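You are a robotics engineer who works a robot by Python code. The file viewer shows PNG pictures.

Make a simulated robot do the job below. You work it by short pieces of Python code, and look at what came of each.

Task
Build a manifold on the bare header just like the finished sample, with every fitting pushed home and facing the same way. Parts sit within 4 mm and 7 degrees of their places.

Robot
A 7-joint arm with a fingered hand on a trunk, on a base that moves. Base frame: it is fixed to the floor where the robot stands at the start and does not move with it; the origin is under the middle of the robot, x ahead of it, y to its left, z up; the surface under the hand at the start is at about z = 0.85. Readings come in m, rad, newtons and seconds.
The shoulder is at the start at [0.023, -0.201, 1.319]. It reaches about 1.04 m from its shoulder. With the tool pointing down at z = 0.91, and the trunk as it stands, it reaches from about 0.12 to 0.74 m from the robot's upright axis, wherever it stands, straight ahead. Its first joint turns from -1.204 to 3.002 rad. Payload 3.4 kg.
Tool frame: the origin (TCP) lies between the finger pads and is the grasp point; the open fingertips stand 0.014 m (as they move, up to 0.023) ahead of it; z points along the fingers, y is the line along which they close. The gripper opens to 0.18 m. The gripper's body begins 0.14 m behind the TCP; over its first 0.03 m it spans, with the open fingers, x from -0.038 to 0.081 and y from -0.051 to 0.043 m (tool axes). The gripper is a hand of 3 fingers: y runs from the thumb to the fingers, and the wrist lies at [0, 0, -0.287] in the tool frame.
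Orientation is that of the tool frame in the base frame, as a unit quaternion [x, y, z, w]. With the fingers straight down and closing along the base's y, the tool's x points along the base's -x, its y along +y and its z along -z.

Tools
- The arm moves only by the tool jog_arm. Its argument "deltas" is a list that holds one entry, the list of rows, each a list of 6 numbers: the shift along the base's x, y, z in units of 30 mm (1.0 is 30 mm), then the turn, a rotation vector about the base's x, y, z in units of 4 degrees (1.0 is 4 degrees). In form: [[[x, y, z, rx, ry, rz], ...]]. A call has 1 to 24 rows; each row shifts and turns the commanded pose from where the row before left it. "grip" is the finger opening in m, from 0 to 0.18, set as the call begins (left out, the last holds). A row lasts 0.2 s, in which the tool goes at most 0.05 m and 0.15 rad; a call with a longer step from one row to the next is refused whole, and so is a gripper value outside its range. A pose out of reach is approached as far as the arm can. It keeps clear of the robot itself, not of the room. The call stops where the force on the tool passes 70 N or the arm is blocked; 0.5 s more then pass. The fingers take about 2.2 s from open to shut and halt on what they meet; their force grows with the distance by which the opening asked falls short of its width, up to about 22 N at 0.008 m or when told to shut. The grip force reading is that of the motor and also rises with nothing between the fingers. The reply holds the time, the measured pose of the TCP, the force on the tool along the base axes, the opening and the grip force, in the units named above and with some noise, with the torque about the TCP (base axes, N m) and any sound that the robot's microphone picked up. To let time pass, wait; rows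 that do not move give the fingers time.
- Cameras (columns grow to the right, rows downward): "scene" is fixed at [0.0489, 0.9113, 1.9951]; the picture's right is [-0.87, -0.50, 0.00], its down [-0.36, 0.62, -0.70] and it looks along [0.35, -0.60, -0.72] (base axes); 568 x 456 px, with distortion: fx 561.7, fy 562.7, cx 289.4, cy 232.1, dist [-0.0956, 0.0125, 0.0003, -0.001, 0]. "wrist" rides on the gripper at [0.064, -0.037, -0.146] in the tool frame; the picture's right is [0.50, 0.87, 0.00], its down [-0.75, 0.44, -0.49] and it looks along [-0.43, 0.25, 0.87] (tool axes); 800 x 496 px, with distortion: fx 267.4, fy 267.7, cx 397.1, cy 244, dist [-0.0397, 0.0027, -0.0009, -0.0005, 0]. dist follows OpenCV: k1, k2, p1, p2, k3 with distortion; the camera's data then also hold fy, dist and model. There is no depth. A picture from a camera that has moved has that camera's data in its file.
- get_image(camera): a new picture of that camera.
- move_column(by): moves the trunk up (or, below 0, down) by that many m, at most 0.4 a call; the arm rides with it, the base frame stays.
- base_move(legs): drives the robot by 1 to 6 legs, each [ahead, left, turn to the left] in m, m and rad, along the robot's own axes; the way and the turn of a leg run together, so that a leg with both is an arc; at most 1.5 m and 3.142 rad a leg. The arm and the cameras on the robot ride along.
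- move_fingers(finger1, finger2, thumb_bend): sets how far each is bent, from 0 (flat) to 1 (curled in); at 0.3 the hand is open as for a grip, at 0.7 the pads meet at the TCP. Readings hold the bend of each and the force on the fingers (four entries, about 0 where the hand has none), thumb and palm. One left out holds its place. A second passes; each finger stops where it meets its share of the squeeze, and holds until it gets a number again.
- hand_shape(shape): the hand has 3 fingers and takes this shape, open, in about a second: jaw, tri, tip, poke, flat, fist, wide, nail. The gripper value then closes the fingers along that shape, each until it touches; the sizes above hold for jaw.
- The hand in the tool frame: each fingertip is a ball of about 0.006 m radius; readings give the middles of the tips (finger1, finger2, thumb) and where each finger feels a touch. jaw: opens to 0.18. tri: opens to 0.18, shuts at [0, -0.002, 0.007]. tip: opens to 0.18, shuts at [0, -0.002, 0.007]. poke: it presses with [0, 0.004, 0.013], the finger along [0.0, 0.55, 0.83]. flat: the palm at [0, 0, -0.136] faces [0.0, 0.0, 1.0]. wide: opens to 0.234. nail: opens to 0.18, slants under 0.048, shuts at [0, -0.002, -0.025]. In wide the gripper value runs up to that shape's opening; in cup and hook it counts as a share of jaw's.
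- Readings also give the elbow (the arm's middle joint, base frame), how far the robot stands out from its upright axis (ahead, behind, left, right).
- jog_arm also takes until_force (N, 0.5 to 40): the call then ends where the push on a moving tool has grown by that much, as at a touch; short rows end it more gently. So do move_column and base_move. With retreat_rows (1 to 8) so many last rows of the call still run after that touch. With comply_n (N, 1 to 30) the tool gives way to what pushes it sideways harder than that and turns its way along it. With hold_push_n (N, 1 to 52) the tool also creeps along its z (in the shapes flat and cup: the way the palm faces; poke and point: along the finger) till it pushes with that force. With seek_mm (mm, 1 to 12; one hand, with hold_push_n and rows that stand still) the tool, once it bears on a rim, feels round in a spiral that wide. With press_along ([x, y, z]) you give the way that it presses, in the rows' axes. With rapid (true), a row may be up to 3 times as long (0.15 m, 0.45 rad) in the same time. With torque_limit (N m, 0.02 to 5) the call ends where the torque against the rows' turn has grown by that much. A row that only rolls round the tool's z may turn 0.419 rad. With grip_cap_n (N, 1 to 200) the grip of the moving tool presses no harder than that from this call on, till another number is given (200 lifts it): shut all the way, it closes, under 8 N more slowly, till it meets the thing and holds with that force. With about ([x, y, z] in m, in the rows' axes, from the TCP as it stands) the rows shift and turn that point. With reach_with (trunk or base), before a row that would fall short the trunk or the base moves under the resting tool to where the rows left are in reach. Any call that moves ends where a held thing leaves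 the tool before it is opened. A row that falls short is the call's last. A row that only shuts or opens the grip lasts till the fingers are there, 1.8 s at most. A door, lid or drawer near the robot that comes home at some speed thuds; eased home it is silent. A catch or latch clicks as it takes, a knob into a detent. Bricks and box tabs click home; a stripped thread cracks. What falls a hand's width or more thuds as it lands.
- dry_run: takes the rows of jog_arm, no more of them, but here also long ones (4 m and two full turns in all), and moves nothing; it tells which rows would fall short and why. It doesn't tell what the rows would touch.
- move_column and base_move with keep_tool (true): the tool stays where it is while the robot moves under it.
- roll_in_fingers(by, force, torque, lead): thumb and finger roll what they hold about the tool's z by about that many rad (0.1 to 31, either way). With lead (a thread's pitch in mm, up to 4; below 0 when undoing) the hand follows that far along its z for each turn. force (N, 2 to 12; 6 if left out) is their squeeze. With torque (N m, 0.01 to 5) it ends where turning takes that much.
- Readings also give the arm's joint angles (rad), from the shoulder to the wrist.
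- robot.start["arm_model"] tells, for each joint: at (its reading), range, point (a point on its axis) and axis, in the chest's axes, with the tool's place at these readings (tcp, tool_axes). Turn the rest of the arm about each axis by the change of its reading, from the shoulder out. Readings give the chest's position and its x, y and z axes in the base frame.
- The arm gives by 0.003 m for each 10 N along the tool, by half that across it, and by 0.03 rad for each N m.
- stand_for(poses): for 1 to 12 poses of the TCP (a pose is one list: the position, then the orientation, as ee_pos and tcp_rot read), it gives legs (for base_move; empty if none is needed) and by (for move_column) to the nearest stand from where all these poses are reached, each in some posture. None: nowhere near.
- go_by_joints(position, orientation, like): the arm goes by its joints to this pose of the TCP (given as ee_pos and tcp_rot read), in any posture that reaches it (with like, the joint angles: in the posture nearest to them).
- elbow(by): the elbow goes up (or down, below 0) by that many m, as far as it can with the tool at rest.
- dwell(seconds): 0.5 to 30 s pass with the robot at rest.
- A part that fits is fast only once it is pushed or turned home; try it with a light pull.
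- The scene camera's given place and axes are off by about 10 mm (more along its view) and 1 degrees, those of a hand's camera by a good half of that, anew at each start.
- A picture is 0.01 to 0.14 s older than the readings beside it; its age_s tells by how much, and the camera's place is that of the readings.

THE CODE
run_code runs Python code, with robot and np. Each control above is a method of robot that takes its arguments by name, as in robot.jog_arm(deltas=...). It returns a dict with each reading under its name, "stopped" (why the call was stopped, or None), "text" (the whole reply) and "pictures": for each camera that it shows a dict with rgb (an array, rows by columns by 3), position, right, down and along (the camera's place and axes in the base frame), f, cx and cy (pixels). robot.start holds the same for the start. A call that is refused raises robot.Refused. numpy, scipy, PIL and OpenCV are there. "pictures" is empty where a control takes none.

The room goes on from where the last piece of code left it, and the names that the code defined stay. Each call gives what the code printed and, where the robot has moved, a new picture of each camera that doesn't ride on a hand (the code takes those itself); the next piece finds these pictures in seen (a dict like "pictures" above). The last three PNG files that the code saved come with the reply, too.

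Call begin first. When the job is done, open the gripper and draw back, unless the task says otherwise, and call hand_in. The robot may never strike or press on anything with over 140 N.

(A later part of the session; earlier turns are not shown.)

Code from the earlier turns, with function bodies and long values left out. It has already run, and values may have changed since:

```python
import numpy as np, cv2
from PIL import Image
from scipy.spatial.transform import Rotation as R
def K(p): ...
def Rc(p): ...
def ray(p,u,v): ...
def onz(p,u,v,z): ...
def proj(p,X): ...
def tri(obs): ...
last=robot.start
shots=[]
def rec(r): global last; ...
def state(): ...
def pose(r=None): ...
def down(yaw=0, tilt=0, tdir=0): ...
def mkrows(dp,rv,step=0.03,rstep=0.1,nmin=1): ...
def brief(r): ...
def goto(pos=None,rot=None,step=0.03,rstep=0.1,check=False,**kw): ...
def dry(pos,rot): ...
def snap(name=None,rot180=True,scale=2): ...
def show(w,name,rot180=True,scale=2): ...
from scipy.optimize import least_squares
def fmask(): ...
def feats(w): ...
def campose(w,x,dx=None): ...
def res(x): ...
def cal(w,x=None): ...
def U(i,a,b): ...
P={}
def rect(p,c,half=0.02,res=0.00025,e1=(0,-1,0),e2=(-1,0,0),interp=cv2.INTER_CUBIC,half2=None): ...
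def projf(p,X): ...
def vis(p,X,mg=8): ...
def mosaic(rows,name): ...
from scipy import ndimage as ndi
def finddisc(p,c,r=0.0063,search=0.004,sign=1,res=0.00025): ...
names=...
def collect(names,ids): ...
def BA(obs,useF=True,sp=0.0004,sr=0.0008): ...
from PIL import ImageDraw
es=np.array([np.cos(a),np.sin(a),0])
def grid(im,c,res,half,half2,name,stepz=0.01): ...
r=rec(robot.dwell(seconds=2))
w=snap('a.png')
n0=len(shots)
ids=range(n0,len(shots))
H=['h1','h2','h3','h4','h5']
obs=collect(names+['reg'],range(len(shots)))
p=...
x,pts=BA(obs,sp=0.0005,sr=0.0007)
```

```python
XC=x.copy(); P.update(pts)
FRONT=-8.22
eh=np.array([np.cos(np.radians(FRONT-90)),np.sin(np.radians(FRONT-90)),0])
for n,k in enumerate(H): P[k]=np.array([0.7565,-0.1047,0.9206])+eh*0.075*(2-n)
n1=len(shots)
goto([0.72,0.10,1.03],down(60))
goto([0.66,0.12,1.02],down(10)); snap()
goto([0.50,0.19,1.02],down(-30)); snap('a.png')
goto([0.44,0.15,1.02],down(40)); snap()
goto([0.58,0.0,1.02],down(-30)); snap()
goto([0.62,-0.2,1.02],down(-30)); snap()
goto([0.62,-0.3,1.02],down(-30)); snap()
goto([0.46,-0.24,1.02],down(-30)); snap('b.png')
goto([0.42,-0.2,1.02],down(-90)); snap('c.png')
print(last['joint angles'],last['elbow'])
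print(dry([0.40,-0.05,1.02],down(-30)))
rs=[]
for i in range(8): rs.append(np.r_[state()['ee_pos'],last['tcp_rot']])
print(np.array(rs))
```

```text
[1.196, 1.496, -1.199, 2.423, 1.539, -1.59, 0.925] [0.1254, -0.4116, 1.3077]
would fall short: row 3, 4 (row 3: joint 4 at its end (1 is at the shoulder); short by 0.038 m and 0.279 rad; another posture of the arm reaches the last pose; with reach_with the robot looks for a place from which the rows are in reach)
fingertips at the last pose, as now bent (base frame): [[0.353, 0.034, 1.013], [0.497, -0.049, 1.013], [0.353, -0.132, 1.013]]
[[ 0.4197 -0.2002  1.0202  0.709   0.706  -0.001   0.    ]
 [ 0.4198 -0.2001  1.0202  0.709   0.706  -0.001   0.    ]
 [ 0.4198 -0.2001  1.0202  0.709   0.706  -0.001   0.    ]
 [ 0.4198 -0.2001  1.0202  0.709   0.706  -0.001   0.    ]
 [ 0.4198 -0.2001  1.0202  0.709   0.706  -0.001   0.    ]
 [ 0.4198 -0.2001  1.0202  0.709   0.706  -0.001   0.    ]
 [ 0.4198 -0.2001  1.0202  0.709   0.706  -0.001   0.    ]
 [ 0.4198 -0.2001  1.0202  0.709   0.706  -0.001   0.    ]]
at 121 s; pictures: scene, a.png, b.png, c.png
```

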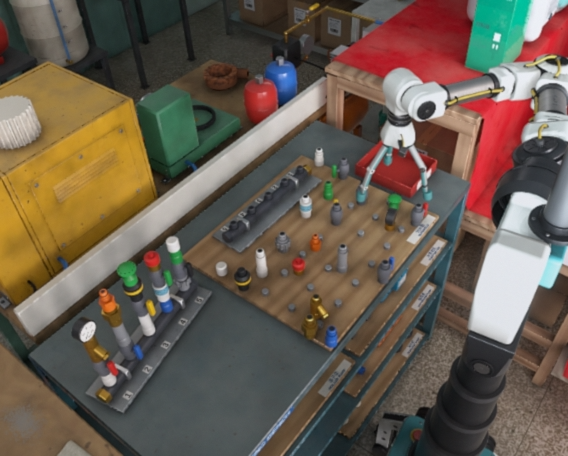

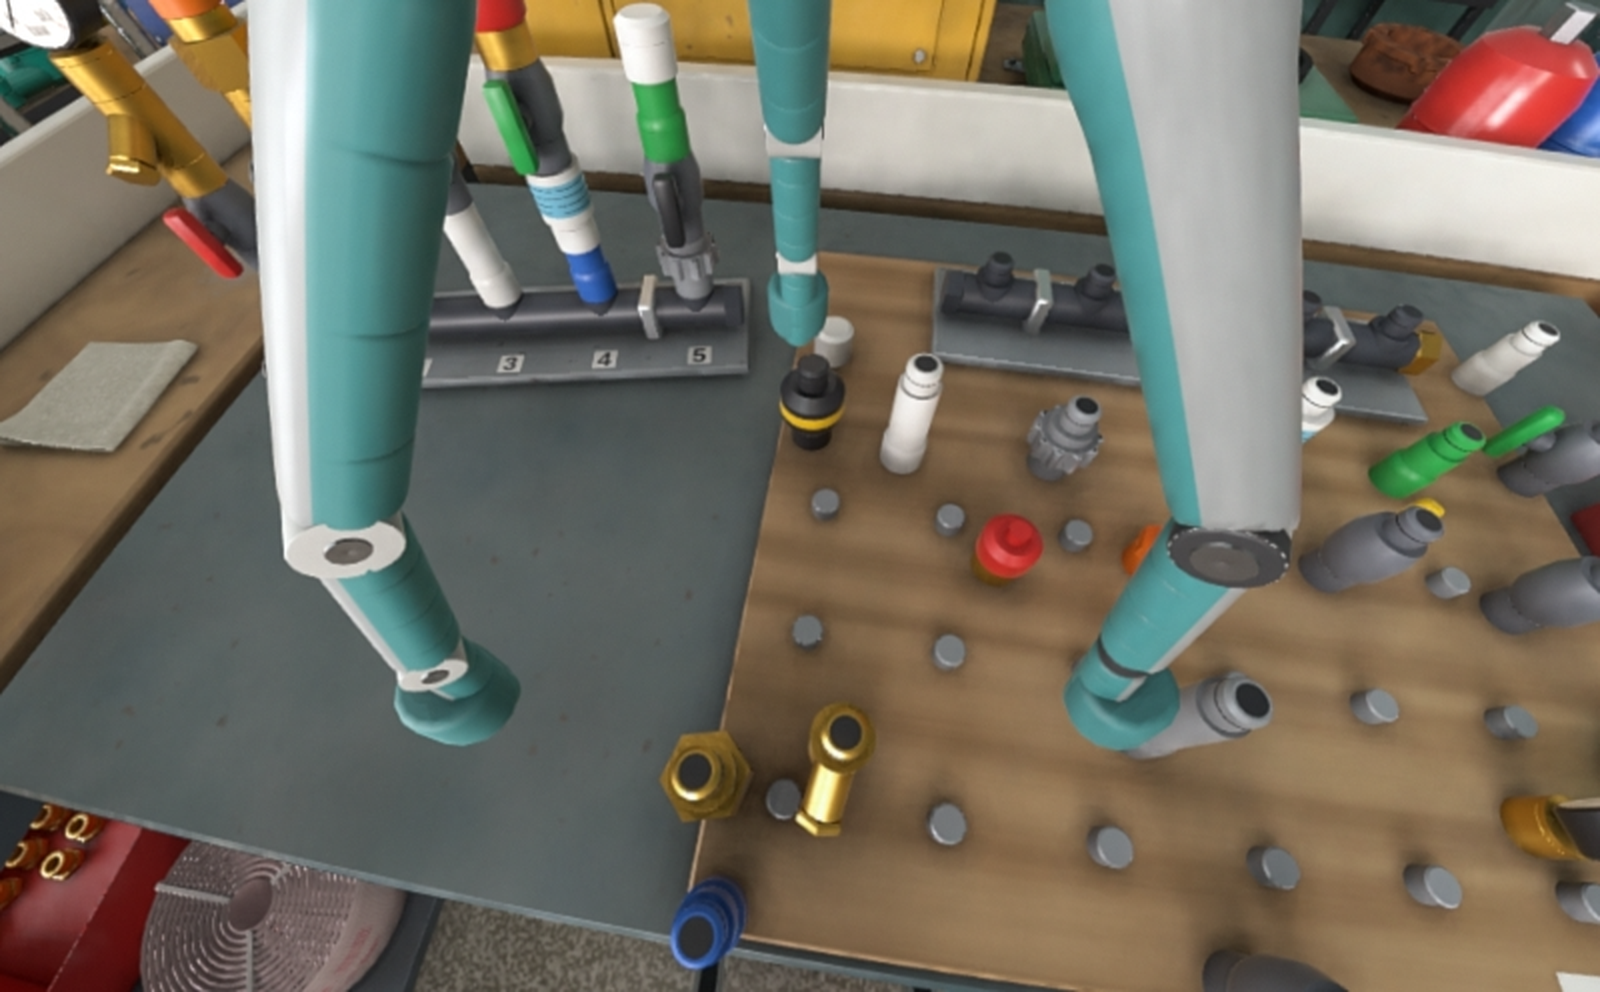

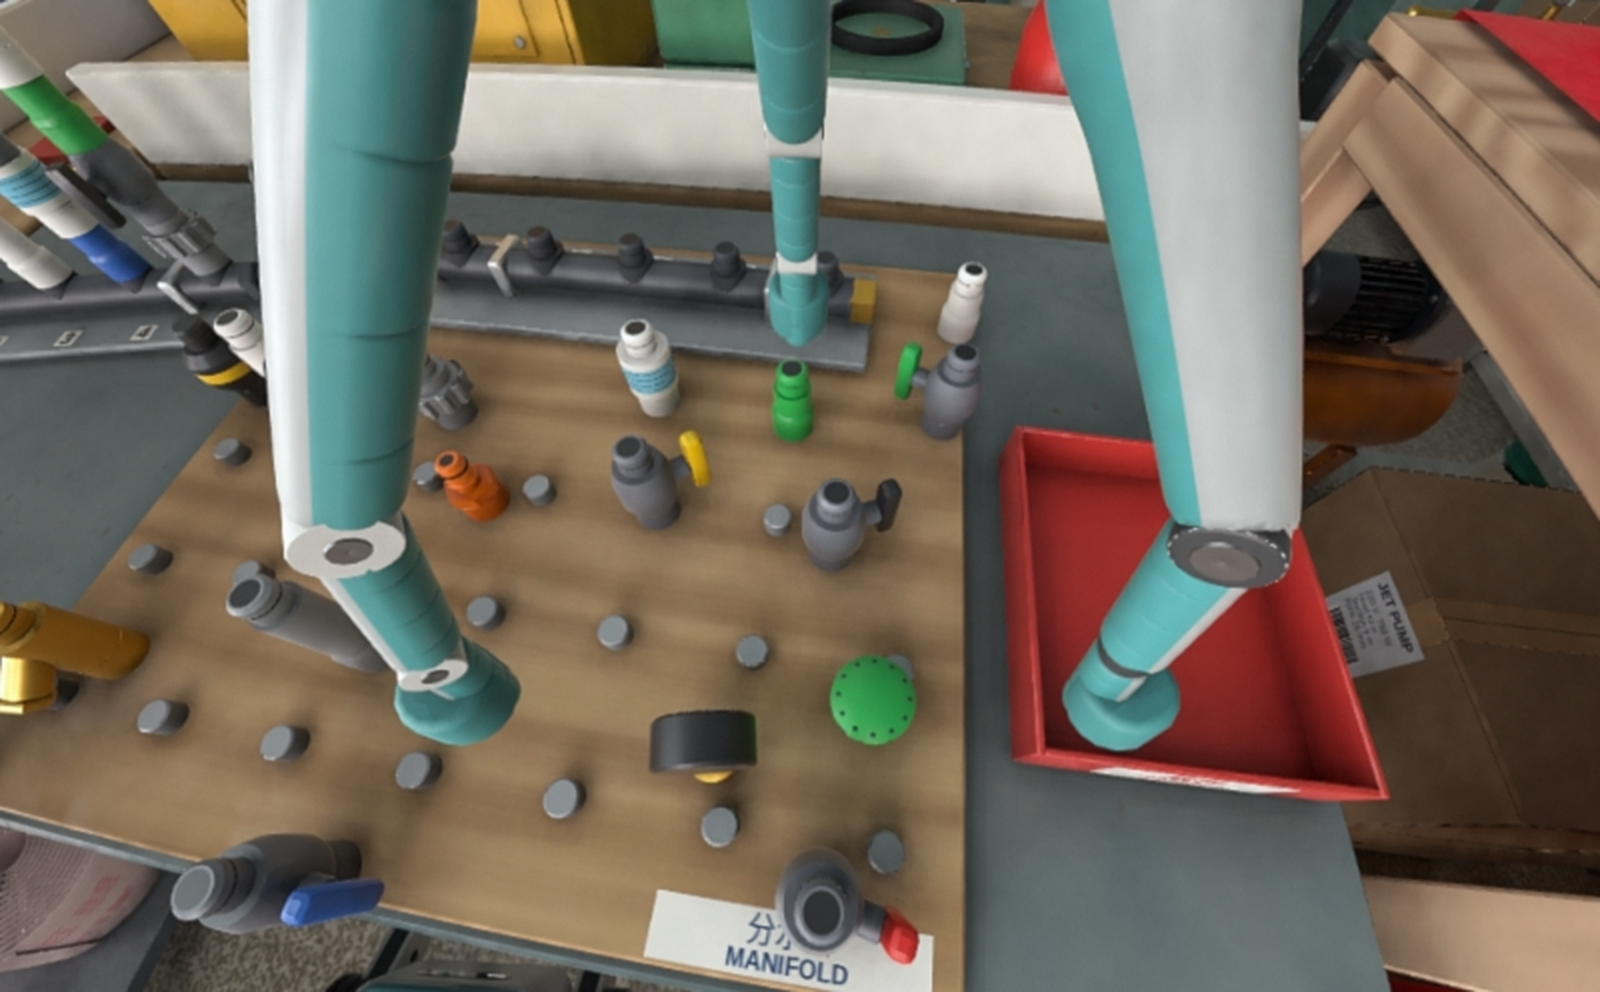

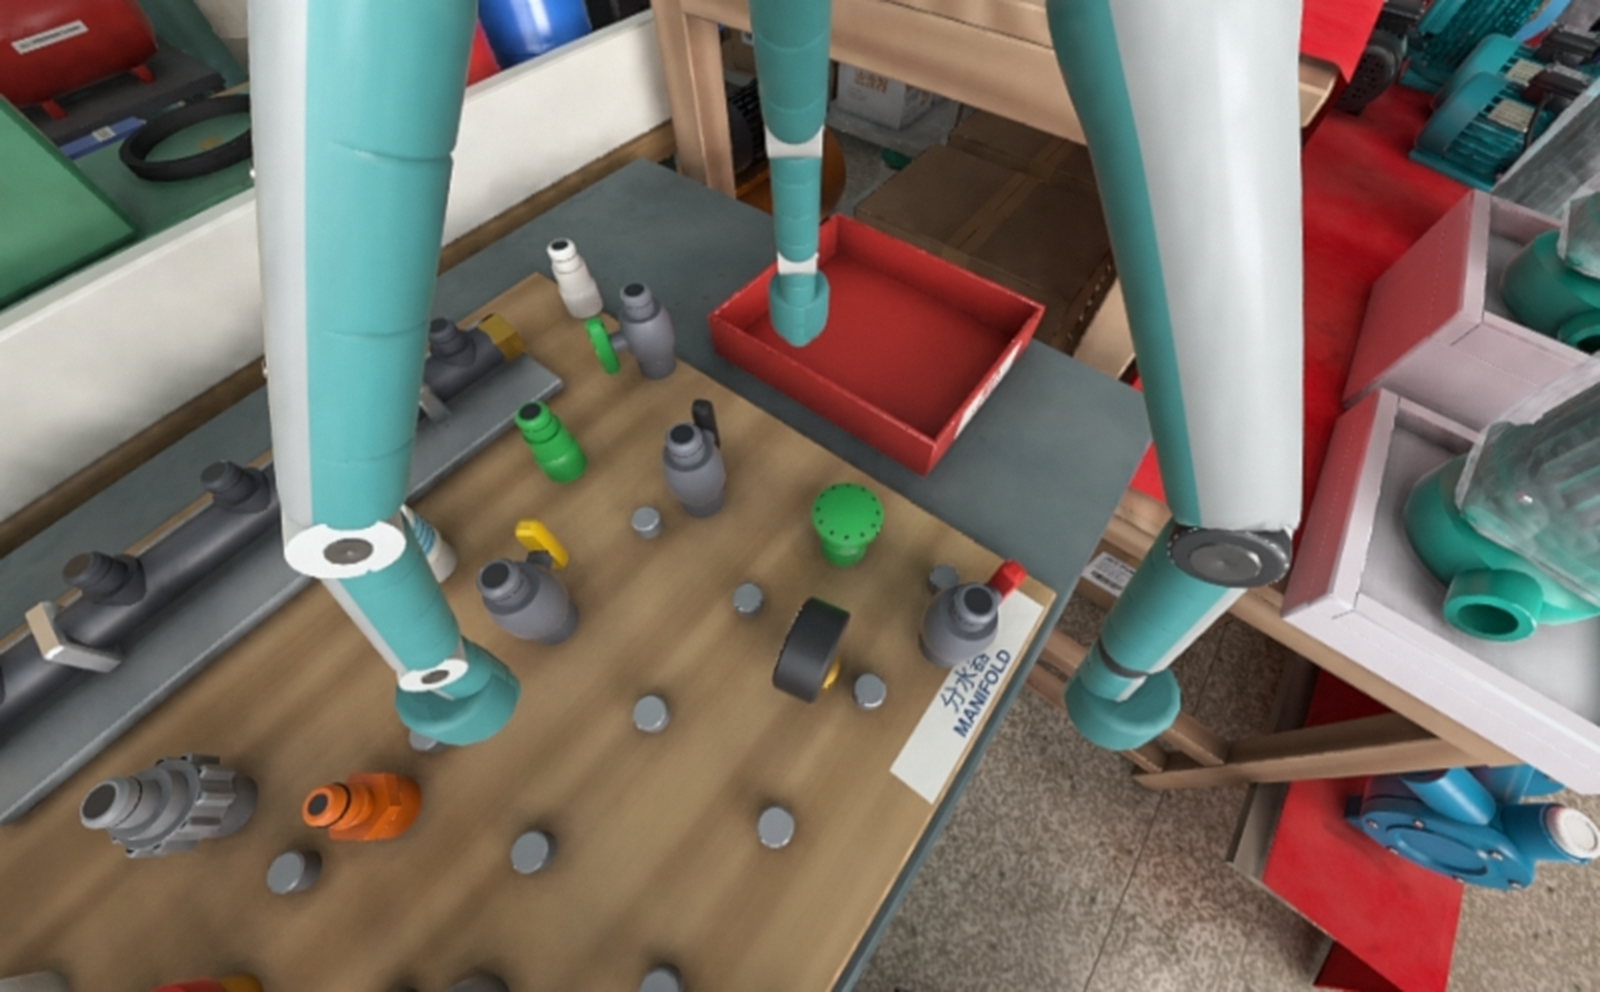

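```python
b,c=n1+6,n1+7
for k,v in {'vred':[(b,901,944),(c,1012,570)],'vyellow':[(b,691,438),(c,525,529),(19,513,470)],'vgreen':[(b,911,349),(c,594,325),(19,603,755)],'vblack':[(b,888,485),(c,702,407),(19,369,697)]}.items():
    X,e=tri([U(*a) for a in v]); d=X-P[k]; print(k,X,np.hypot(d[0],d[1]),np.degrees(np.arctan2(d[1],d[0])),np.abs(e).max())
# side view of a valve
def side(p,c,half=0.045,half2=0.05,res=0.00025):
    d=np.array(c)-p['position']; d[2]=0; d/=np.linalg.norm(d)
    return rect(p,c,half,res,(d[1],-d[0],0),(0,0,-1),half2=half2)
def zgrid(im,zc,res=0.00025):
    I=Image.fromarray(im);D=ImageDraw.Draw(I);h=im.shape[0]//2
    for z in np.arange(0.80,1.2,0.01):
        y=h-(z-zc)/res
        if 0<y<2*h: D.line([(0,y),(12,y)],fill=(255,255,0)); D.text((14,y-5),'%.2f'%z,fill=(255,255,0))
    return np.array(I)
P['gauge']=onz(*U(b,704,742),0.925)
def bestside(k,n=1):
    sc=[]
    for i,w in enumerate(shots):
        p=cal(w); c=np.r_[P[k][:2],0.9]
        if all(vis(p,c+[0,0,dz]) for dz in (-0.04,0,0.03)):
            d=c-p['position']; sc.append((np.hypot(d[0],d[1])/np.linalg.norm(d)**2,i))
    return [i for s,i in sorted(sc)[::-1][:n]]
ks=['wshort','wlong','vgreen','union','filter','strainer','hex','reg','orange','sprk','vent','gauge']
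im=[zgrid(side(cal(shots[bestside(k)[0]]),np.r_[P[k][:2],0.9],half=0.048),0.9) for k in ks]
mosaic([im[:4],im[4:8],im[8:]],'m.png')
```

```text
vred [ 0.3427 -0.2779  0.9208] 0.030830287420834473 -110.29122704300377 0.2
vyellow [ 0.5728 -0.1731  0.9168] 0.03279914349176675 -59.42376992378497 1.0
vgreen [ 0.6459 -0.3081  0.9167] 0.033907038985944965 60.96463694835982 0.6
vblack [ 0.5412 -0.2871  0.9166] 0.0323139255440105 -67.33948129575211 1.2
at 121 s; pictures: m.png
```

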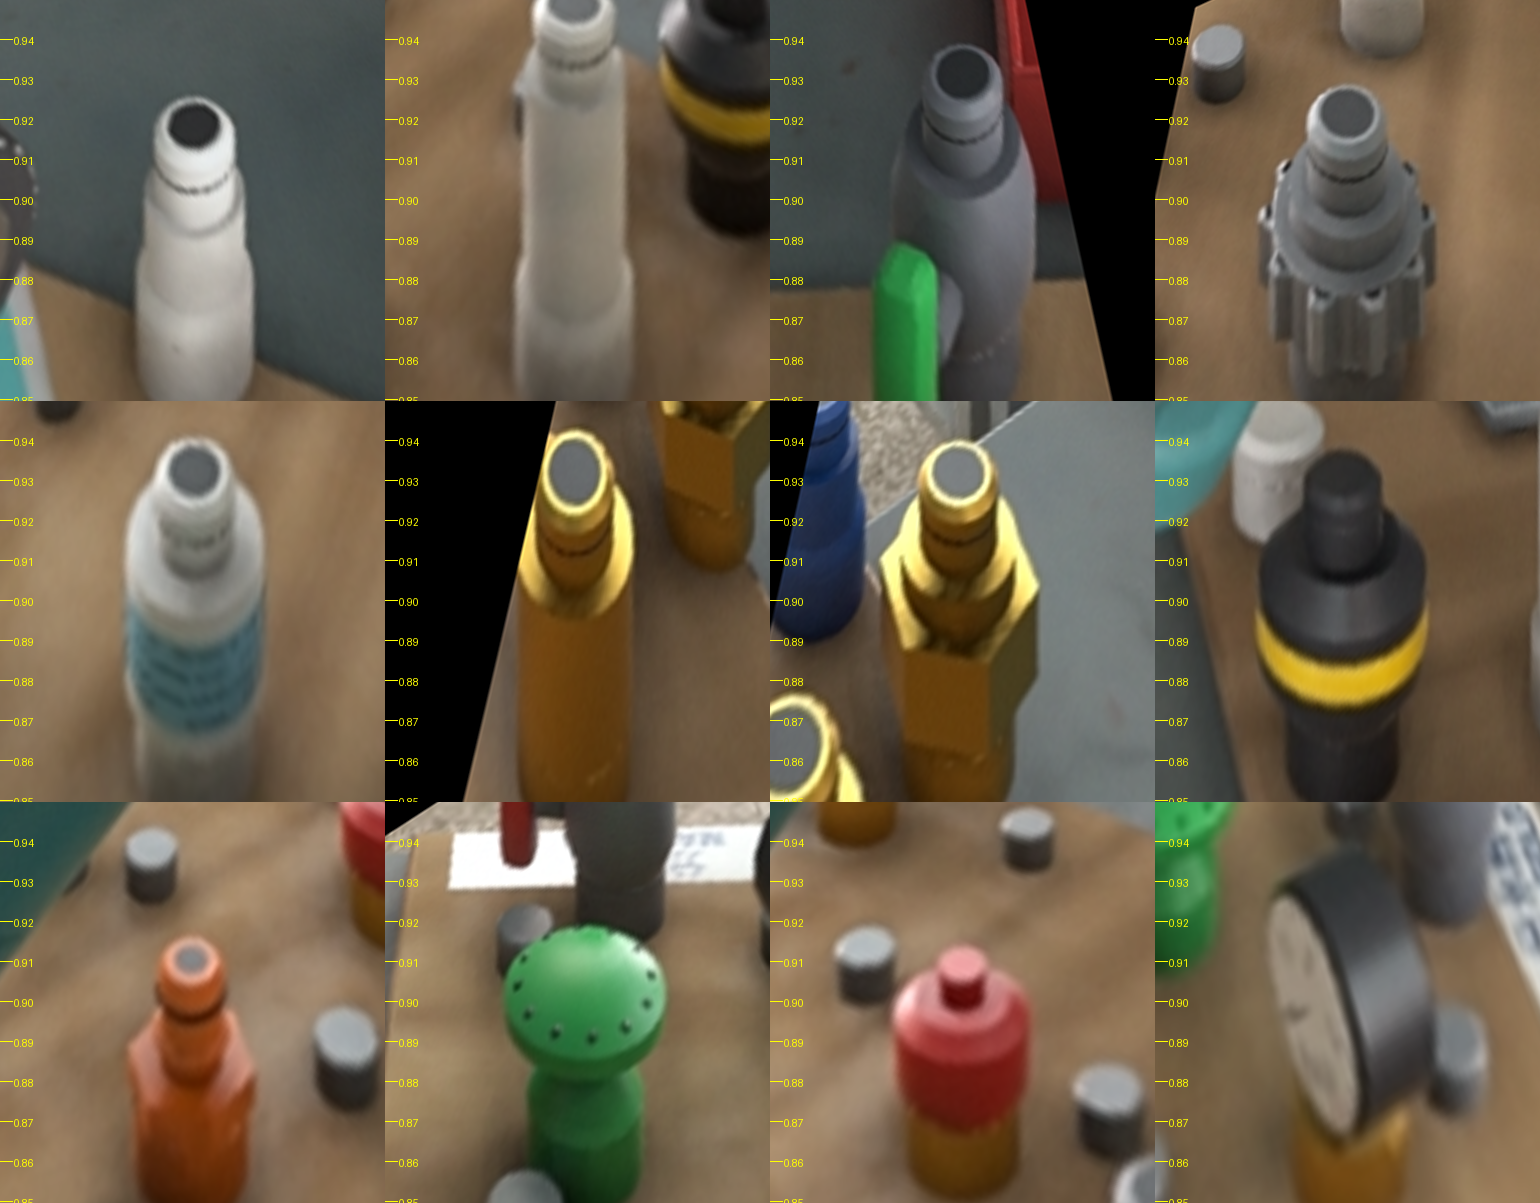

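```python
sc=lambda n: np.array([0.7676,0.4253,0])+es*0.075*(3-n)
for n,v in {1:[(4,622,513),(5,751,551),(6,750,395)],2:[(4,712,572),(5,836,627),(6,777,466)],3:[(4,805,492),(5,951,560),(6,801,441)],4:[(4,918,470),(5,1097,553),(6,843,469)],5:[(4,1032,557),(5,1244,683),(6,897,597)]}.items():
    X,e=tri([U(*a) for a in v]); d=X-sc(n); print(n,X,np.hypot(d[0],d[1]),np.degrees(np.arctan2(d[1],d[0]))%360-183.58,np.abs(e).max())
X,e=tri([U(4,615,479),U(5,750,519),U(6,745,371)]); d=X-sc(1); print('branch',X,np.hypot(d[0],d[1]),np.degrees(np.arctan2(d[1],d[0]))%360-183.58,np.abs(e).max())
def polar(im,res=0.00025,marks=(),r0=0.03):
    I=Image.fromarray(im);D=ImageDraw.Draw(I);h=im.shape[0]//2
    for a in range(0,360,10):
        s,c_=np.sin(np.radians(a)),np.cos(np.radians(a)); r1=h-2; r2=h-(16 if a%30==0 else 7)
        D.line([(h-s*r1,h-c_*r1),(h-s*r2,h-c_*r2)],fill=(255,255,0))
        if a%30==0: D.text((h-s*(h-28)-8,h-c_*(h-28)-5),str(a if a<=180 else a-360),fill=(255,255,0))
    for a in marks:
        s,c_=np.sin(np.radians(a)),np.cos(np.radians(a)); D.line([(h,h),(h-s*h,h-c_*h)],fill=(0,255,255))
    D.ellipse([h-2,h-2,h+2,h+2],outline=(255,0,255))
    return np.array(I)
def besttop(k,n=1,ids=None):
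    s=[]
    for i in (ids or range(len(shots))):
        p=cal(shots[i]); c=P[k]
        if all(vis(p,c+np.array(o)*0.025) for o in [(0,0,0),(1,0,0),(-1,0,0),(0,1,0),(0,-1,0)]):
            d=c-p['position']; s.append((np.hypot(d[0],d[1])/abs(d[2])+np.linalg.norm(d),i))
    return [i for _,i in sorted(s)[:n]]
ks=[('hex',0.906),('orange',0.888),('union',0.897),('strainer',0.887),('gauge',0.905),('vblue',0.917),('sprk',0.903),('vent',0.9065),('cap',0.888),('reg',0.9317),('vred',0.917),('vgreen',0.917)]
im=[polar(rect(cal(shots[besttop(k)[0]]),np.r_[P[k][:2],z],0.048)) for k,z in ks]
mosaic([im[:4],im[4:8],im[8:]],'m.png')
```

```text
1 [0.7269 0.5748 0.9889] 0.03131429215135168 -3.2429064804223344 0.5
2 [0.7295 0.498  0.9497] 0.03347934599080265 0.051814585832772764 0.8
3 [0.7336 0.4234 1.0236] 0.03404844333356648 -0.3395418930224423 0.8
4 [0.7393 0.349  1.0465] 0.03302667492277554 -1.091824337245356 0.6
5 [0.7445 0.2737 0.996 ] 0.03247801288762131 -0.23679928495025138 1.2
branch [0.725  0.5746 1.0168] 0.033268292345349164 -2.9388021132072026 1.1
at 121 s; pictures: m.png
```

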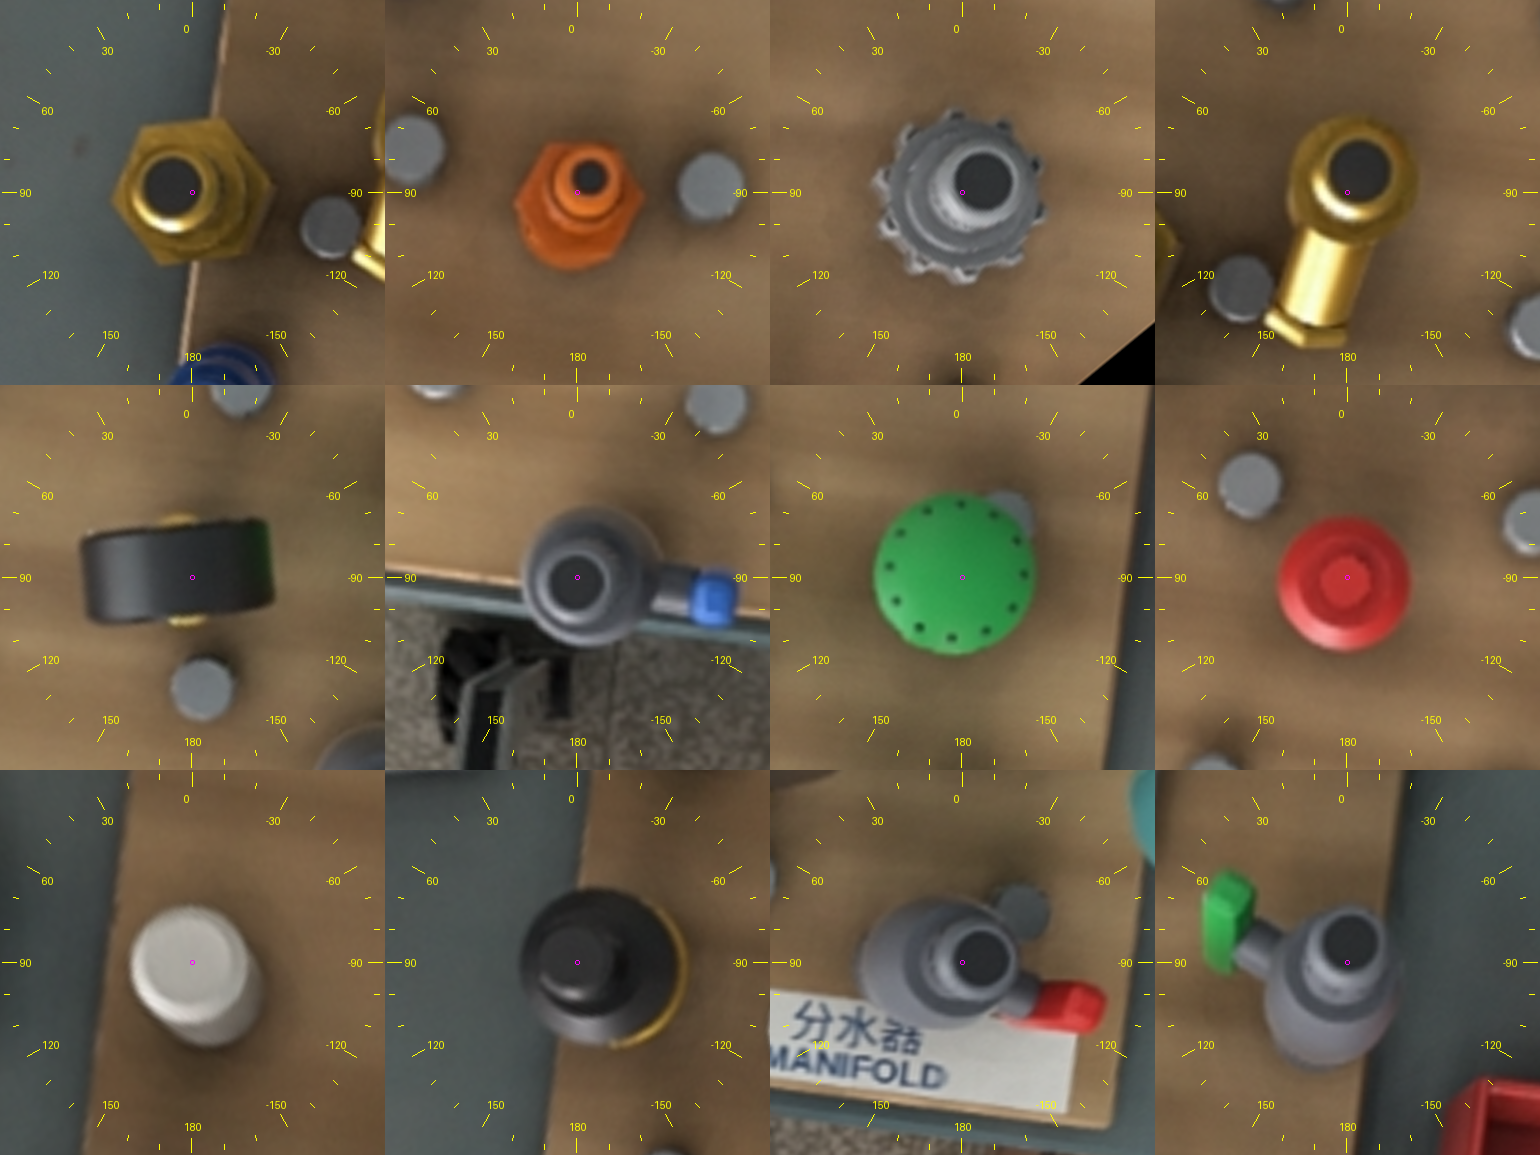

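```python
ZB=0.862
def fine(pos,rot,tol=0.0006,rtol=0.25,n=2,**kw):
    for i in range(n):
        p,q=pose()
        if np.linalg.norm(p-pos)<tol and np.degrees((rot*q.inv()).magnitude())<rtol: break
        rows=mkrows(np.array(pos)-p,(rot*q.inv()).as_rotvec())+[[0.]*6]
        rec(robot.jog_arm(deltas=[rows],**kw))
def vmove(dz,step=0.01,**kw):
    rows=mkrows(np.array([0,0,dz]),np.zeros(3),step)
    return rec(robot.jog_arm(deltas=[rows],**kw))
def grip(g,n=1,**kw):
    return rec(robot.jog_arm(deltas=[[[0.]*6]*n],grip=g,**kw))
def crop(w,name=None,s=4,box=(300,170,500,370)):
    a=w['rgb'][::-1,::-1][box[1]:box[3],box[0]:box[2]]
    a=cv2.resize(a,None,fx=s,fy=s,interpolation=cv2.INTER_CUBIC)
    if name: Image.fromarray(a).save(name)
    return a
k='wshort'
goto([0.55,-0.25,1.04],down(-30),grip=0.052)
goto(np.r_[P[k][:2],1.0],down(-30))
goto(np.r_[P[k][:2],0.95],down(-30),step=0.015); fine(np.r_[P[k][:2],0.95],down(-30))
w=snap(); print(finddisc(cal(w),P[k]),P[k],brief(last))
a=crop(w)
r=vmove(-0.05,until_force=3); fine(np.r_[P[k][:2],0.90],down(-30))
w=snap(); print(finddisc(cal(w),P[k]),brief(last),last['joint angles'])
mosaic([[a,crop(w)]],'m.png')
```

```text
(array([ 0.7258, -0.3622,  0.9187]), np.float64(0.0063329354668275285), np.float64(5.2784069098198356e-05), np.float64(1.0), np.float64(0.4632807366341982)) [ 0.7264 -0.3612  0.9187] t=130.3 pos=[ 0.7264 -0.3601  0.9503] F=[0.0, 0.0, -0.6] T=[-0.03, 0.01, 0.0] op=0.0504 gf=0.1 stop=None
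(array([ 0.7266, -0.3605,  0.9187]), np.float64(0.006454544731903723), np.float64(6.982086939566869e-05), np.float64(1.0), np.float64(0.47621583033658377)) t=135.6 pos=[ 0.7239 -0.3623  0.8989] F=[0.3, -0.5, 0.1] T=[-0.01, 0.02, 0.03] op=0.0504 gf=0.0 stop=None [1.307, 0.719, -1.328, 0.749, 1.388, -1.461, -1.037]
at 136 s; pictures: scene, m.png
```

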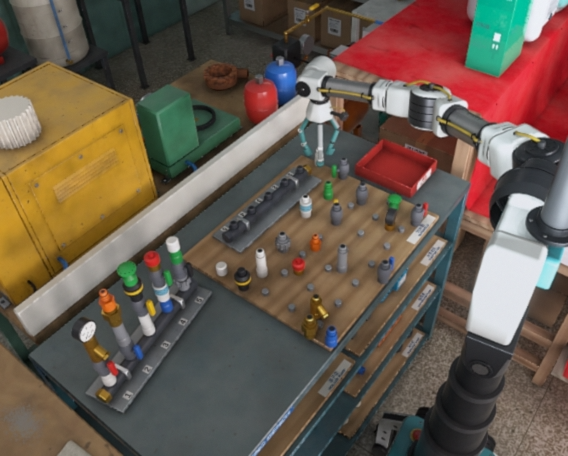

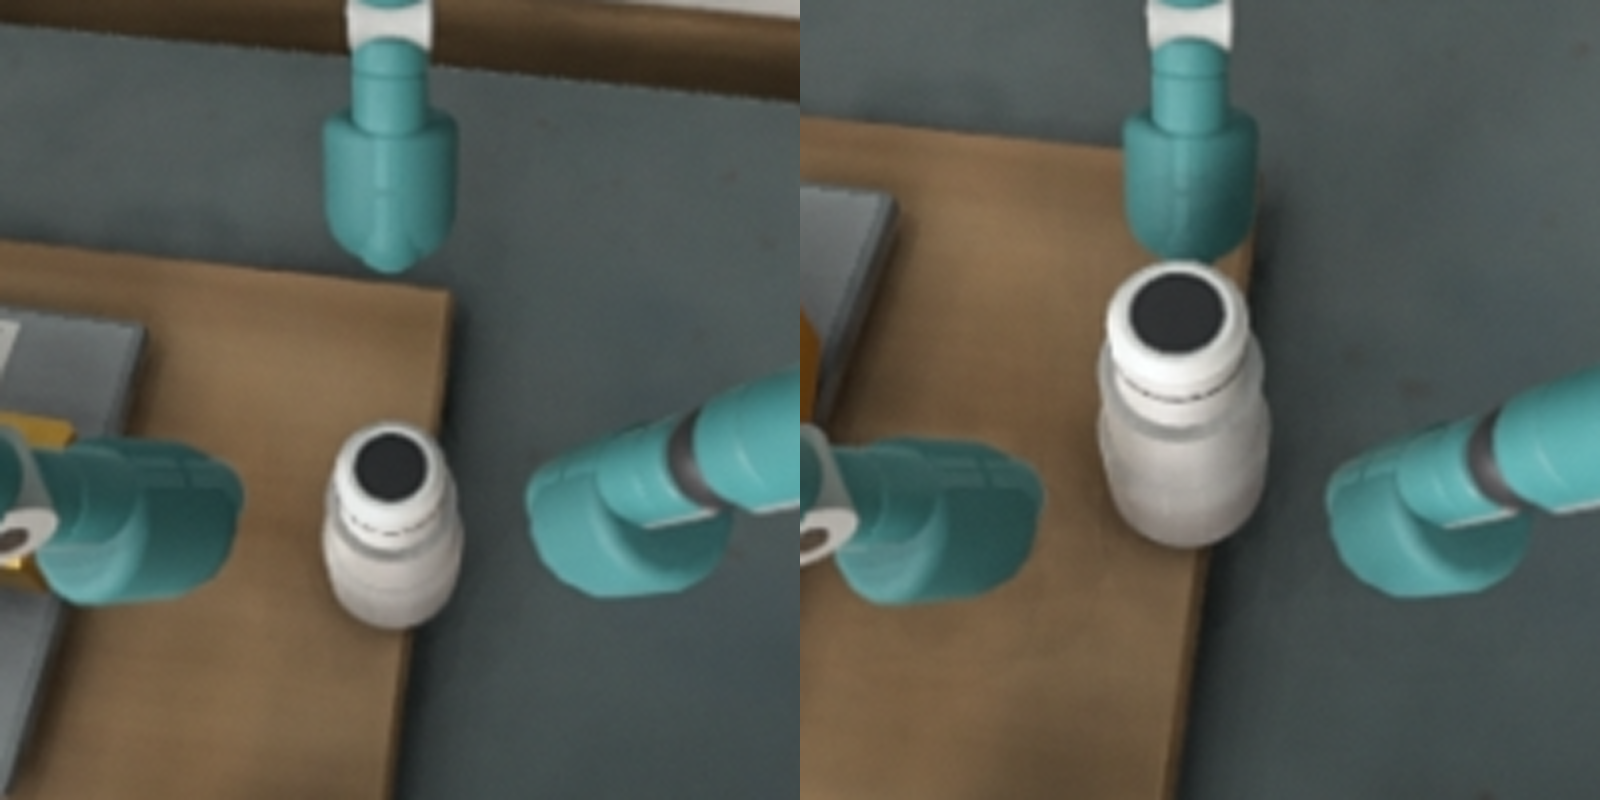

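```python
def intool(X,w):
    return R.from_quat(w['quat']).inv().apply(np.array(X)-w['tcp'])
def rerr(rot): return np.degrees((pose()[1]*rot.inv()).as_rotvec())
tg=np.r_[P[k][:2],0.90]
for i in range(3):
    w=snap(); f=finddisc(cal(w),P[k]); print('dwell',(pose()[0]-tg)*1000,rerr(down(-30)),intool(f[0],w)*1000,last['chest position'],last['robot x, y, heading']); shots.pop()
for i in range(3):
    d=tg-pose()[0]
    rec(robot.jog_arm(deltas=[mkrows(d,np.zeros(3))])); print('cmd',d*1000,'->',(pose()[0]-tg)*1000,last['t'])
    for j in range(2):
        w=snap(); f=finddisc(cal(w),P[k]); print('dwell',(pose()[0]-tg)*1000,rerr(down(-30)),intool(f[0],w)*1000,last['chest position']); shots.pop()
```

```text
dwell [-2.453  -1.0721 -1.1   ] [0.2807 0.1621 0.0929] [ -1.3633   2.9456 -19.8231] [0.0523, 0.1595, 1.3131] [0.0437, 0.1708, -0.003]
dwell [-2.453  -1.0721 -1.    ] [0.2807 0.1621 0.0929] [ -1.3251   2.8975 -19.7231] [0.0523, 0.1595, 1.3131] [0.0437, 0.1708, -0.003]
dwell [-2.453  -0.9721 -1.    ] [0.2807 0.1621 0.0929] [ -1.3303   2.8602 -19.7232] [0.0523, 0.1595, 1.3131] [0.0437, 0.1708, -0.003]
cmd [2.453  0.9721 1.    ] -> [1.047  0.0279 3.    ] 138.0
dwell [1.047  0.1279 3.2   ] [0.2807 0.1621 0.0929] [  1.3167  -0.4487 -15.5196] [0.0523, 0.1595, 1.3131]
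dwell [1.047  0.0279 3.1   ] [0.2807 0.1621 0.0929] [  1.3365  -0.4125 -15.6194] [0.0523, 0.1595, 1.3131]
cmd [-1.047  -0.0279 -3.1   ] -> [-0.653   0.3279 -2.4   ] 139.6
dwell [-0.853   0.0279 -2.3   ] [0.2807 0.1621 0.0929] [ -1.3935   1.1091 -21.0285] [0.0523, 0.1595, 1.3131]
dwell [-0.853  -0.0721 -2.3   ] [0.2807 0.1621 0.0929] [ -1.382    1.1938 -21.0282] [0.0523, 0.1595, 1.3131]
cmd [0.853  0.0721 2.3   ] -> [0.947  0.8279 0.4   ] 141.2
dwell [0.947  0.7279 0.6   ] [0.2807 0.1621 0.0929] [  0.9171  -0.5483 -18.1218] [0.0523, 0.1595, 1.3131]
dwell [0.847  0.6279 0.5   ] [0.2807 0.1621 0.0929] [  0.7902  -0.4304 -18.2221] [0.0523, 0.1595, 1.3131]
at 142 s; pictures: scene
```

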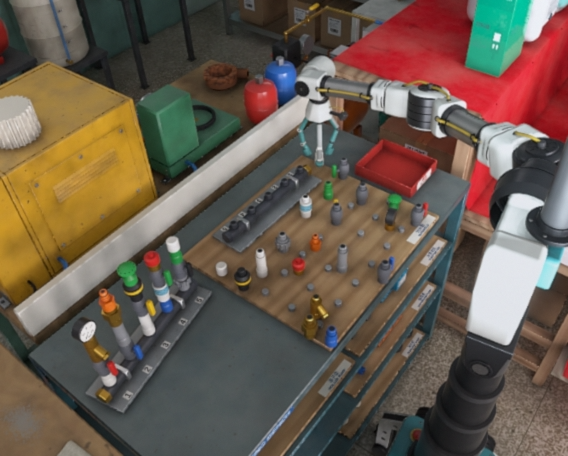

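```python
r=grip(0.0); print(r['text'])
w=snap(); print(last['text']); f=finddisc(cal(w),P[k]); print(f,intool(f[0],w)*1000); a=crop(w)
r=vmove(0.03,step=0.004); print(brief(r))
w=snap(); print(last['text'])
mosaic([[a,crop(w)]],'m.png')
```

```text
t: 143.8
ee_pos: [0.7272, -0.3604, 0.9005]
tcp_rot: [0.258, 0.966, 0.002, -0.002]
wrist_force: [0.2, 0.3, -0.6]
mean force: [-0.17, -0.04, -0.03]
ft_torque: [0.0, -0.01, 0.01]
opening: 0.0207
gripper_force: 15.2
shape: jaw
bend: [0.65, 0.66, 0.65]
finger forces: [15.1, 14.5, 0.0, 0.0, 15.6, 0.0]
fingertips: [[0.0151, 0.0091, 0.0071], [-0.0124, 0.0076, 0.0067], [-0.0004, -0.015, 0.006]]
touch: [[0.0132, 0.0066, 0.007], [-0.0091, 0.0061, 0.0065], [0.0, -0.0117, 0.006]]
joint angles: [1.311, 0.707, -1.326, 0.728, 1.384, -1.461, -1.045]
elbow: [0.3709, -0.2601, 1.2391]
joints allow a turn about the tool's z of: [4.014, -1.92]
trunk travel left (down, up): [-0.421, 0.122]
robot x, y, heading: [0.0437, 0.1708, -0.003]
stands out: [0.75, 0.282, 0.251, 0.594]
chest position: [0.0523, 0.1595, 1.3131]
chest axes: [[0.9999, -0.0013, -0.0133], [0.0014, 1.0, 0.0054], [0.0133, -0.0054, 0.9999]]
t: 144.3
ee_pos: [0.7272, -0.3605, 0.9004]
tcp_rot: [0.258, 0.966, 0.002, -0.002]
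wrist_force: [0.1, -0.4, 0.0]
mean force: [0.0, 0.13, 0.36]
ft_torque: [0.02, 0.01, 0.0]
opening: 0.0207
gripper_force: 15.3
shape: jaw
bend: [0.65, 0.66, 0.65]
finger forces: [14.9, 14.2, 0.1, 0.0, 15.5, 0.0]
fingertips: [[0.0151, 0.0091, 0.0071], [-0.0124, 0.0076, 0.0067], [-0.0004, -0.015, 0.006]]
touch: [[0.013, 0.007, 0.007], [-0.0083, 0.0056, 0.007], [0.0002, -0.0113, 0.0066]]
joint angles: [1.311, 0.707, -1.326, 0.728, 1.384, -1.461, -1.045]
elbow: [0.3709, -0.2601, 1.2391]
trunk travel left (down, up): [-0.421, 0.122]
robot x, y, heading: [0.0437, 0.1708, -0.003]
stands out: [0.75, 0.282, 0.251, 0.594]
chest position: [0.0523, 0.1595, 1.3131]
chest axes: [[0.9999, -0.0013, -0.0134], [0.0014, 1.0, 0.0054], [0.0134, -0.0054, 0.9999]]
(array([ 0.7278, -0.3585,  0.9187]), np.float64(0.006489933637708756), np.float64(8.198140953051294e-05), np.float64(1.0), np.float64(0.4602418222982405)) [  0.6198   2.1055 -18.3158]
t=146.5 pos=[ 0.7278 -0.3616  0.9304] F=[0.1, 0.6, -0.3] T=[0.01, -0.02, 0.01] op=0.0201 gf=15.2 stop=None
t: 147.0
ee_pos: [0.7277, -0.3617, 0.9306]
tcp_rot: [0.258, 0.966, 0.002, -0.002]
wrist_force: [-0.2, 0.3, -0.7]
mean force: [-0.08, -0.21, -0.39]
ft_torque: [0.0, 0.0, -0.03]
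opening: 0.0202
gripper_force: 15.5
shape: jaw
bend: [0.65, 0.66, 0.66]
finger forces: [15.3, 13.9, 0.1, 0.0, 15.8, 0.1]
fingertips: [[0.0151, 0.0091, 0.0071], [-0.0124, 0.0076, 0.0067], [0.0008, -0.0147, 0.0073]]
touch: [[0.0129, 0.0067, 0.0069], [-0.009, 0.0051, 0.0061], [-0.0002, -0.0113, 0.008]]
joint angles: [1.363, 0.74, -1.365, 0.787, 1.415, -1.497, -1.016]
elbow: [0.3671, -0.2695, 1.2546]
trunk travel left (down, up): [-0.421, 0.122]
robot x, y, heading: [0.0437, 0.1708, -0.003]
stands out: [0.75, 0.282, 0.251, 0.594]
chest position: [0.053, 0.1616, 1.3146]
chest axes: [[0.9999, -0.0014, -0.0133], [0.0014, 1.0, 0.0055], [0.0133, -0.0055, 0.9999]]
at 147 s; pictures: scene, m.png
```

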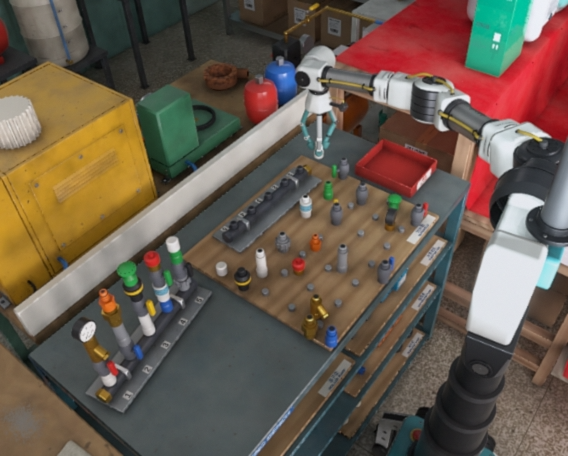

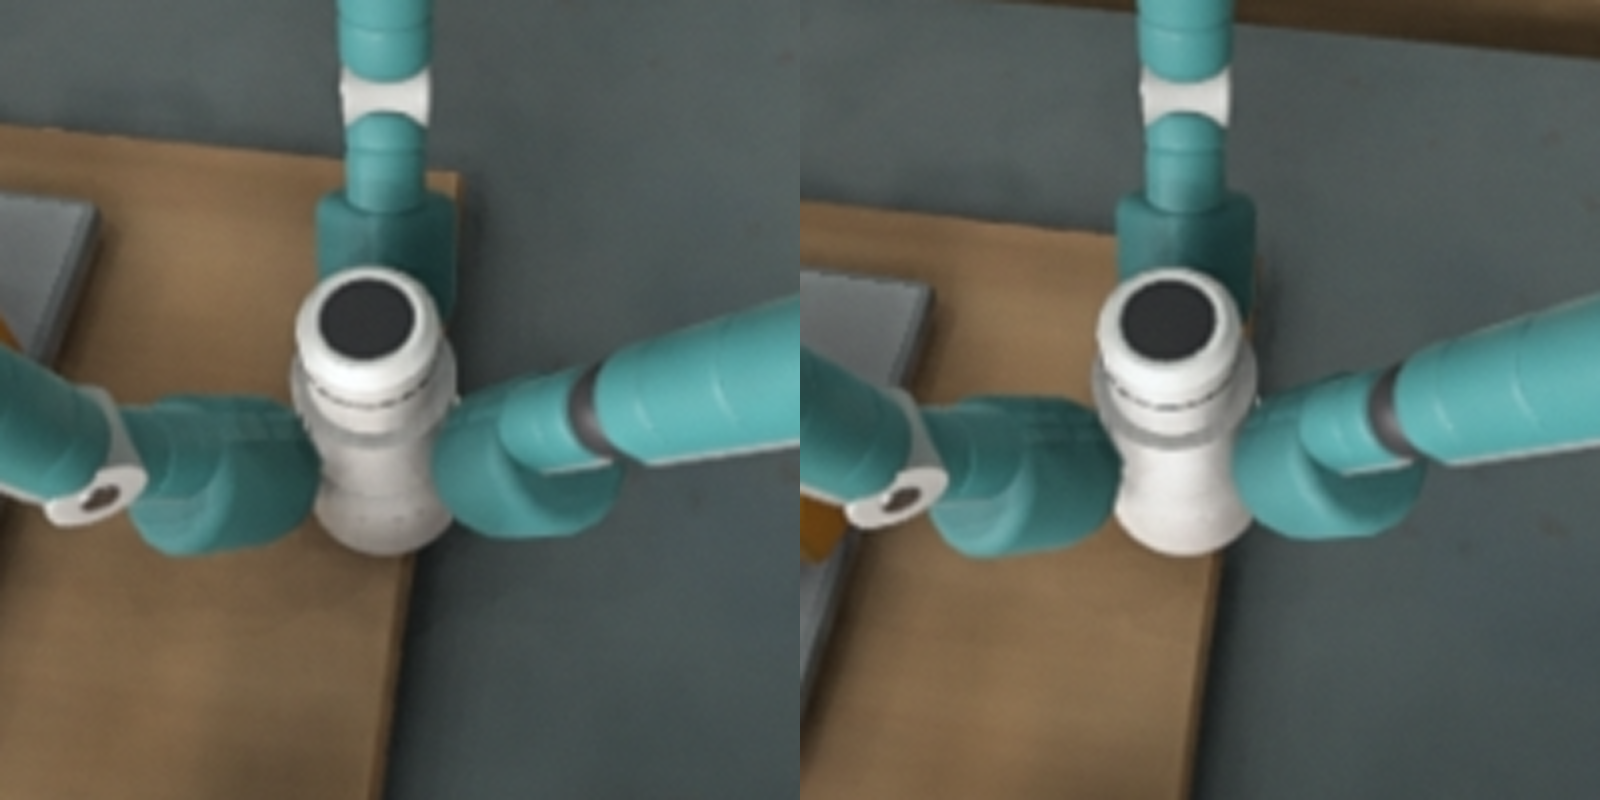

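```python
def findarc(p,c,r=0.0145,search=0.005,span=50,res=0.00025,fitr=False,head=None):
    # lower rim: arc facing the camera
    half=r+search+0.004
    im=np.log(rect(p,c,half,res).astype(float)+15); n=im.shape[0]//2
    gy=np.stack([ndi.gaussian_filter(im[...,i],1.5,order=(1,0)) for i in range(3)]); gx=np.stack([ndi.gaussian_filter(im[...,i],1.5,order=(0,1)) for i in range(3)])
    d=p['position']-np.array(c); a0=np.arctan2(-d[0],-d[1])   # image angle (x right=-Y, y down=-X)
    th=a0+np.radians(np.linspace(-span,span,41))
    def G(xs,ys,t):
        return np.sqrt(sum((ndi.map_coordinates(gx[i],[ys,xs],order=1)*np.cos(t)+ndi.map_coordinates(gy[i],[ys,xs],order=1)*np.sin(t))**2 for i in range(3)))
    s=int(search/res); a,b=np.meshgrid(np.arange(-s,s+1),np.arange(-s,s+1))
    sc=np.sqrt(G(n+a[...,None]+r/res*np.cos(th),n+b[...,None]+r/res*np.sin(th),th)).mean(2)
    i,j=np.unravel_index(sc.argmax(),sc.shape); cx,cy=n+a[i,j],n+b[i,j]; R_=r/res
    for it in range(2):
        rr=R_+np.arange(-5,5.01,0.25)
        gg=G(cx+rr[None]*np.cos(th)[:,None],cy+rr[None]*np.sin(th)[:,None],th[:,None])
        kk=gg.argmax(1); re=rr[kk]-R_; ok=(kk>0)&(kk<len(rr)-1)
        A=np.c_[np.cos(th),np.sin(th),np.ones(len(th))][ok][:,:3 if fitr else 2]
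        so=least_squares(lambda z:A@z-re[ok],np.zeros(A.shape[1]),loss='soft_l1',f_scale=0.5).x
        cx+=so[0];cy+=so[1]
        if fitr: R_+=so[2]
    return np.array(c)+np.array([-(cy-n)*res,-(cx-n)*res,0]),R_*res,np.std(A@so-re[ok])*res,ok.mean(),sc.max()
def circ(im,p,c,r,box,s=4,col=(255,0,255)):
    t=np.linspace(0,2*np.pi,36,endpoint=False); uv=projf(p,np.array(c)+r*np.c_[np.cos(t),np.sin(t),0*t])
    for u,v in uv:
        cv2.circle(im,(int(round((799-u-box[0]+0.5)*s-0.5)),int(round((495-v-box[1]+0.5)*s-0.5))),1,col,-1)
BOX=(300,170,500,370)
wpre=shots[-3]; wcl=shots[-2]; wl=shots[-1]
ims=[]
for w,zt in [(wpre,0.9187),(wl,0.9187+wl['tcp'][2]-wcl['tcp'][2])]:
    p=cal(w); t=finddisc(p,np.r_[w['tcp'][:2],zt],search=0.006)[0]
    for fr in (True,False):
        b=findarc(p,t-[0,0,0.0567],fitr=fr,span=70 if w is wpre else 45); print(intool(t,w)*1000,intool(b[0],w)*1000,np.round(b[1:],5))
    im=crop(w); circ(im,p,t,0.0063,BOX); circ(im,p,b[0],b[1],BOX); ims.append(im)
mosaic([ims],'m.png')
```

```text
[ -1.3355   2.9813 -19.7984] [-1.0182  2.3136 36.9022] [0.0143 0.0001 1.     0.4435]
[ -1.3355   2.9813 -19.7984] [-1.1675  2.4152 36.9017] [0.0145 0.0001 1.     0.4435]
[  2.3491   3.627  -18.2785] [ 2.5103  1.7402 38.4178] [0.0145 0.0001 1.     0.5047]
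[  2.3491   3.627  -18.2785] [ 2.5167  1.7407 38.4179] [0.0145 0.0001 1.     0.5047]
at 147 s; pictures: m.png
```

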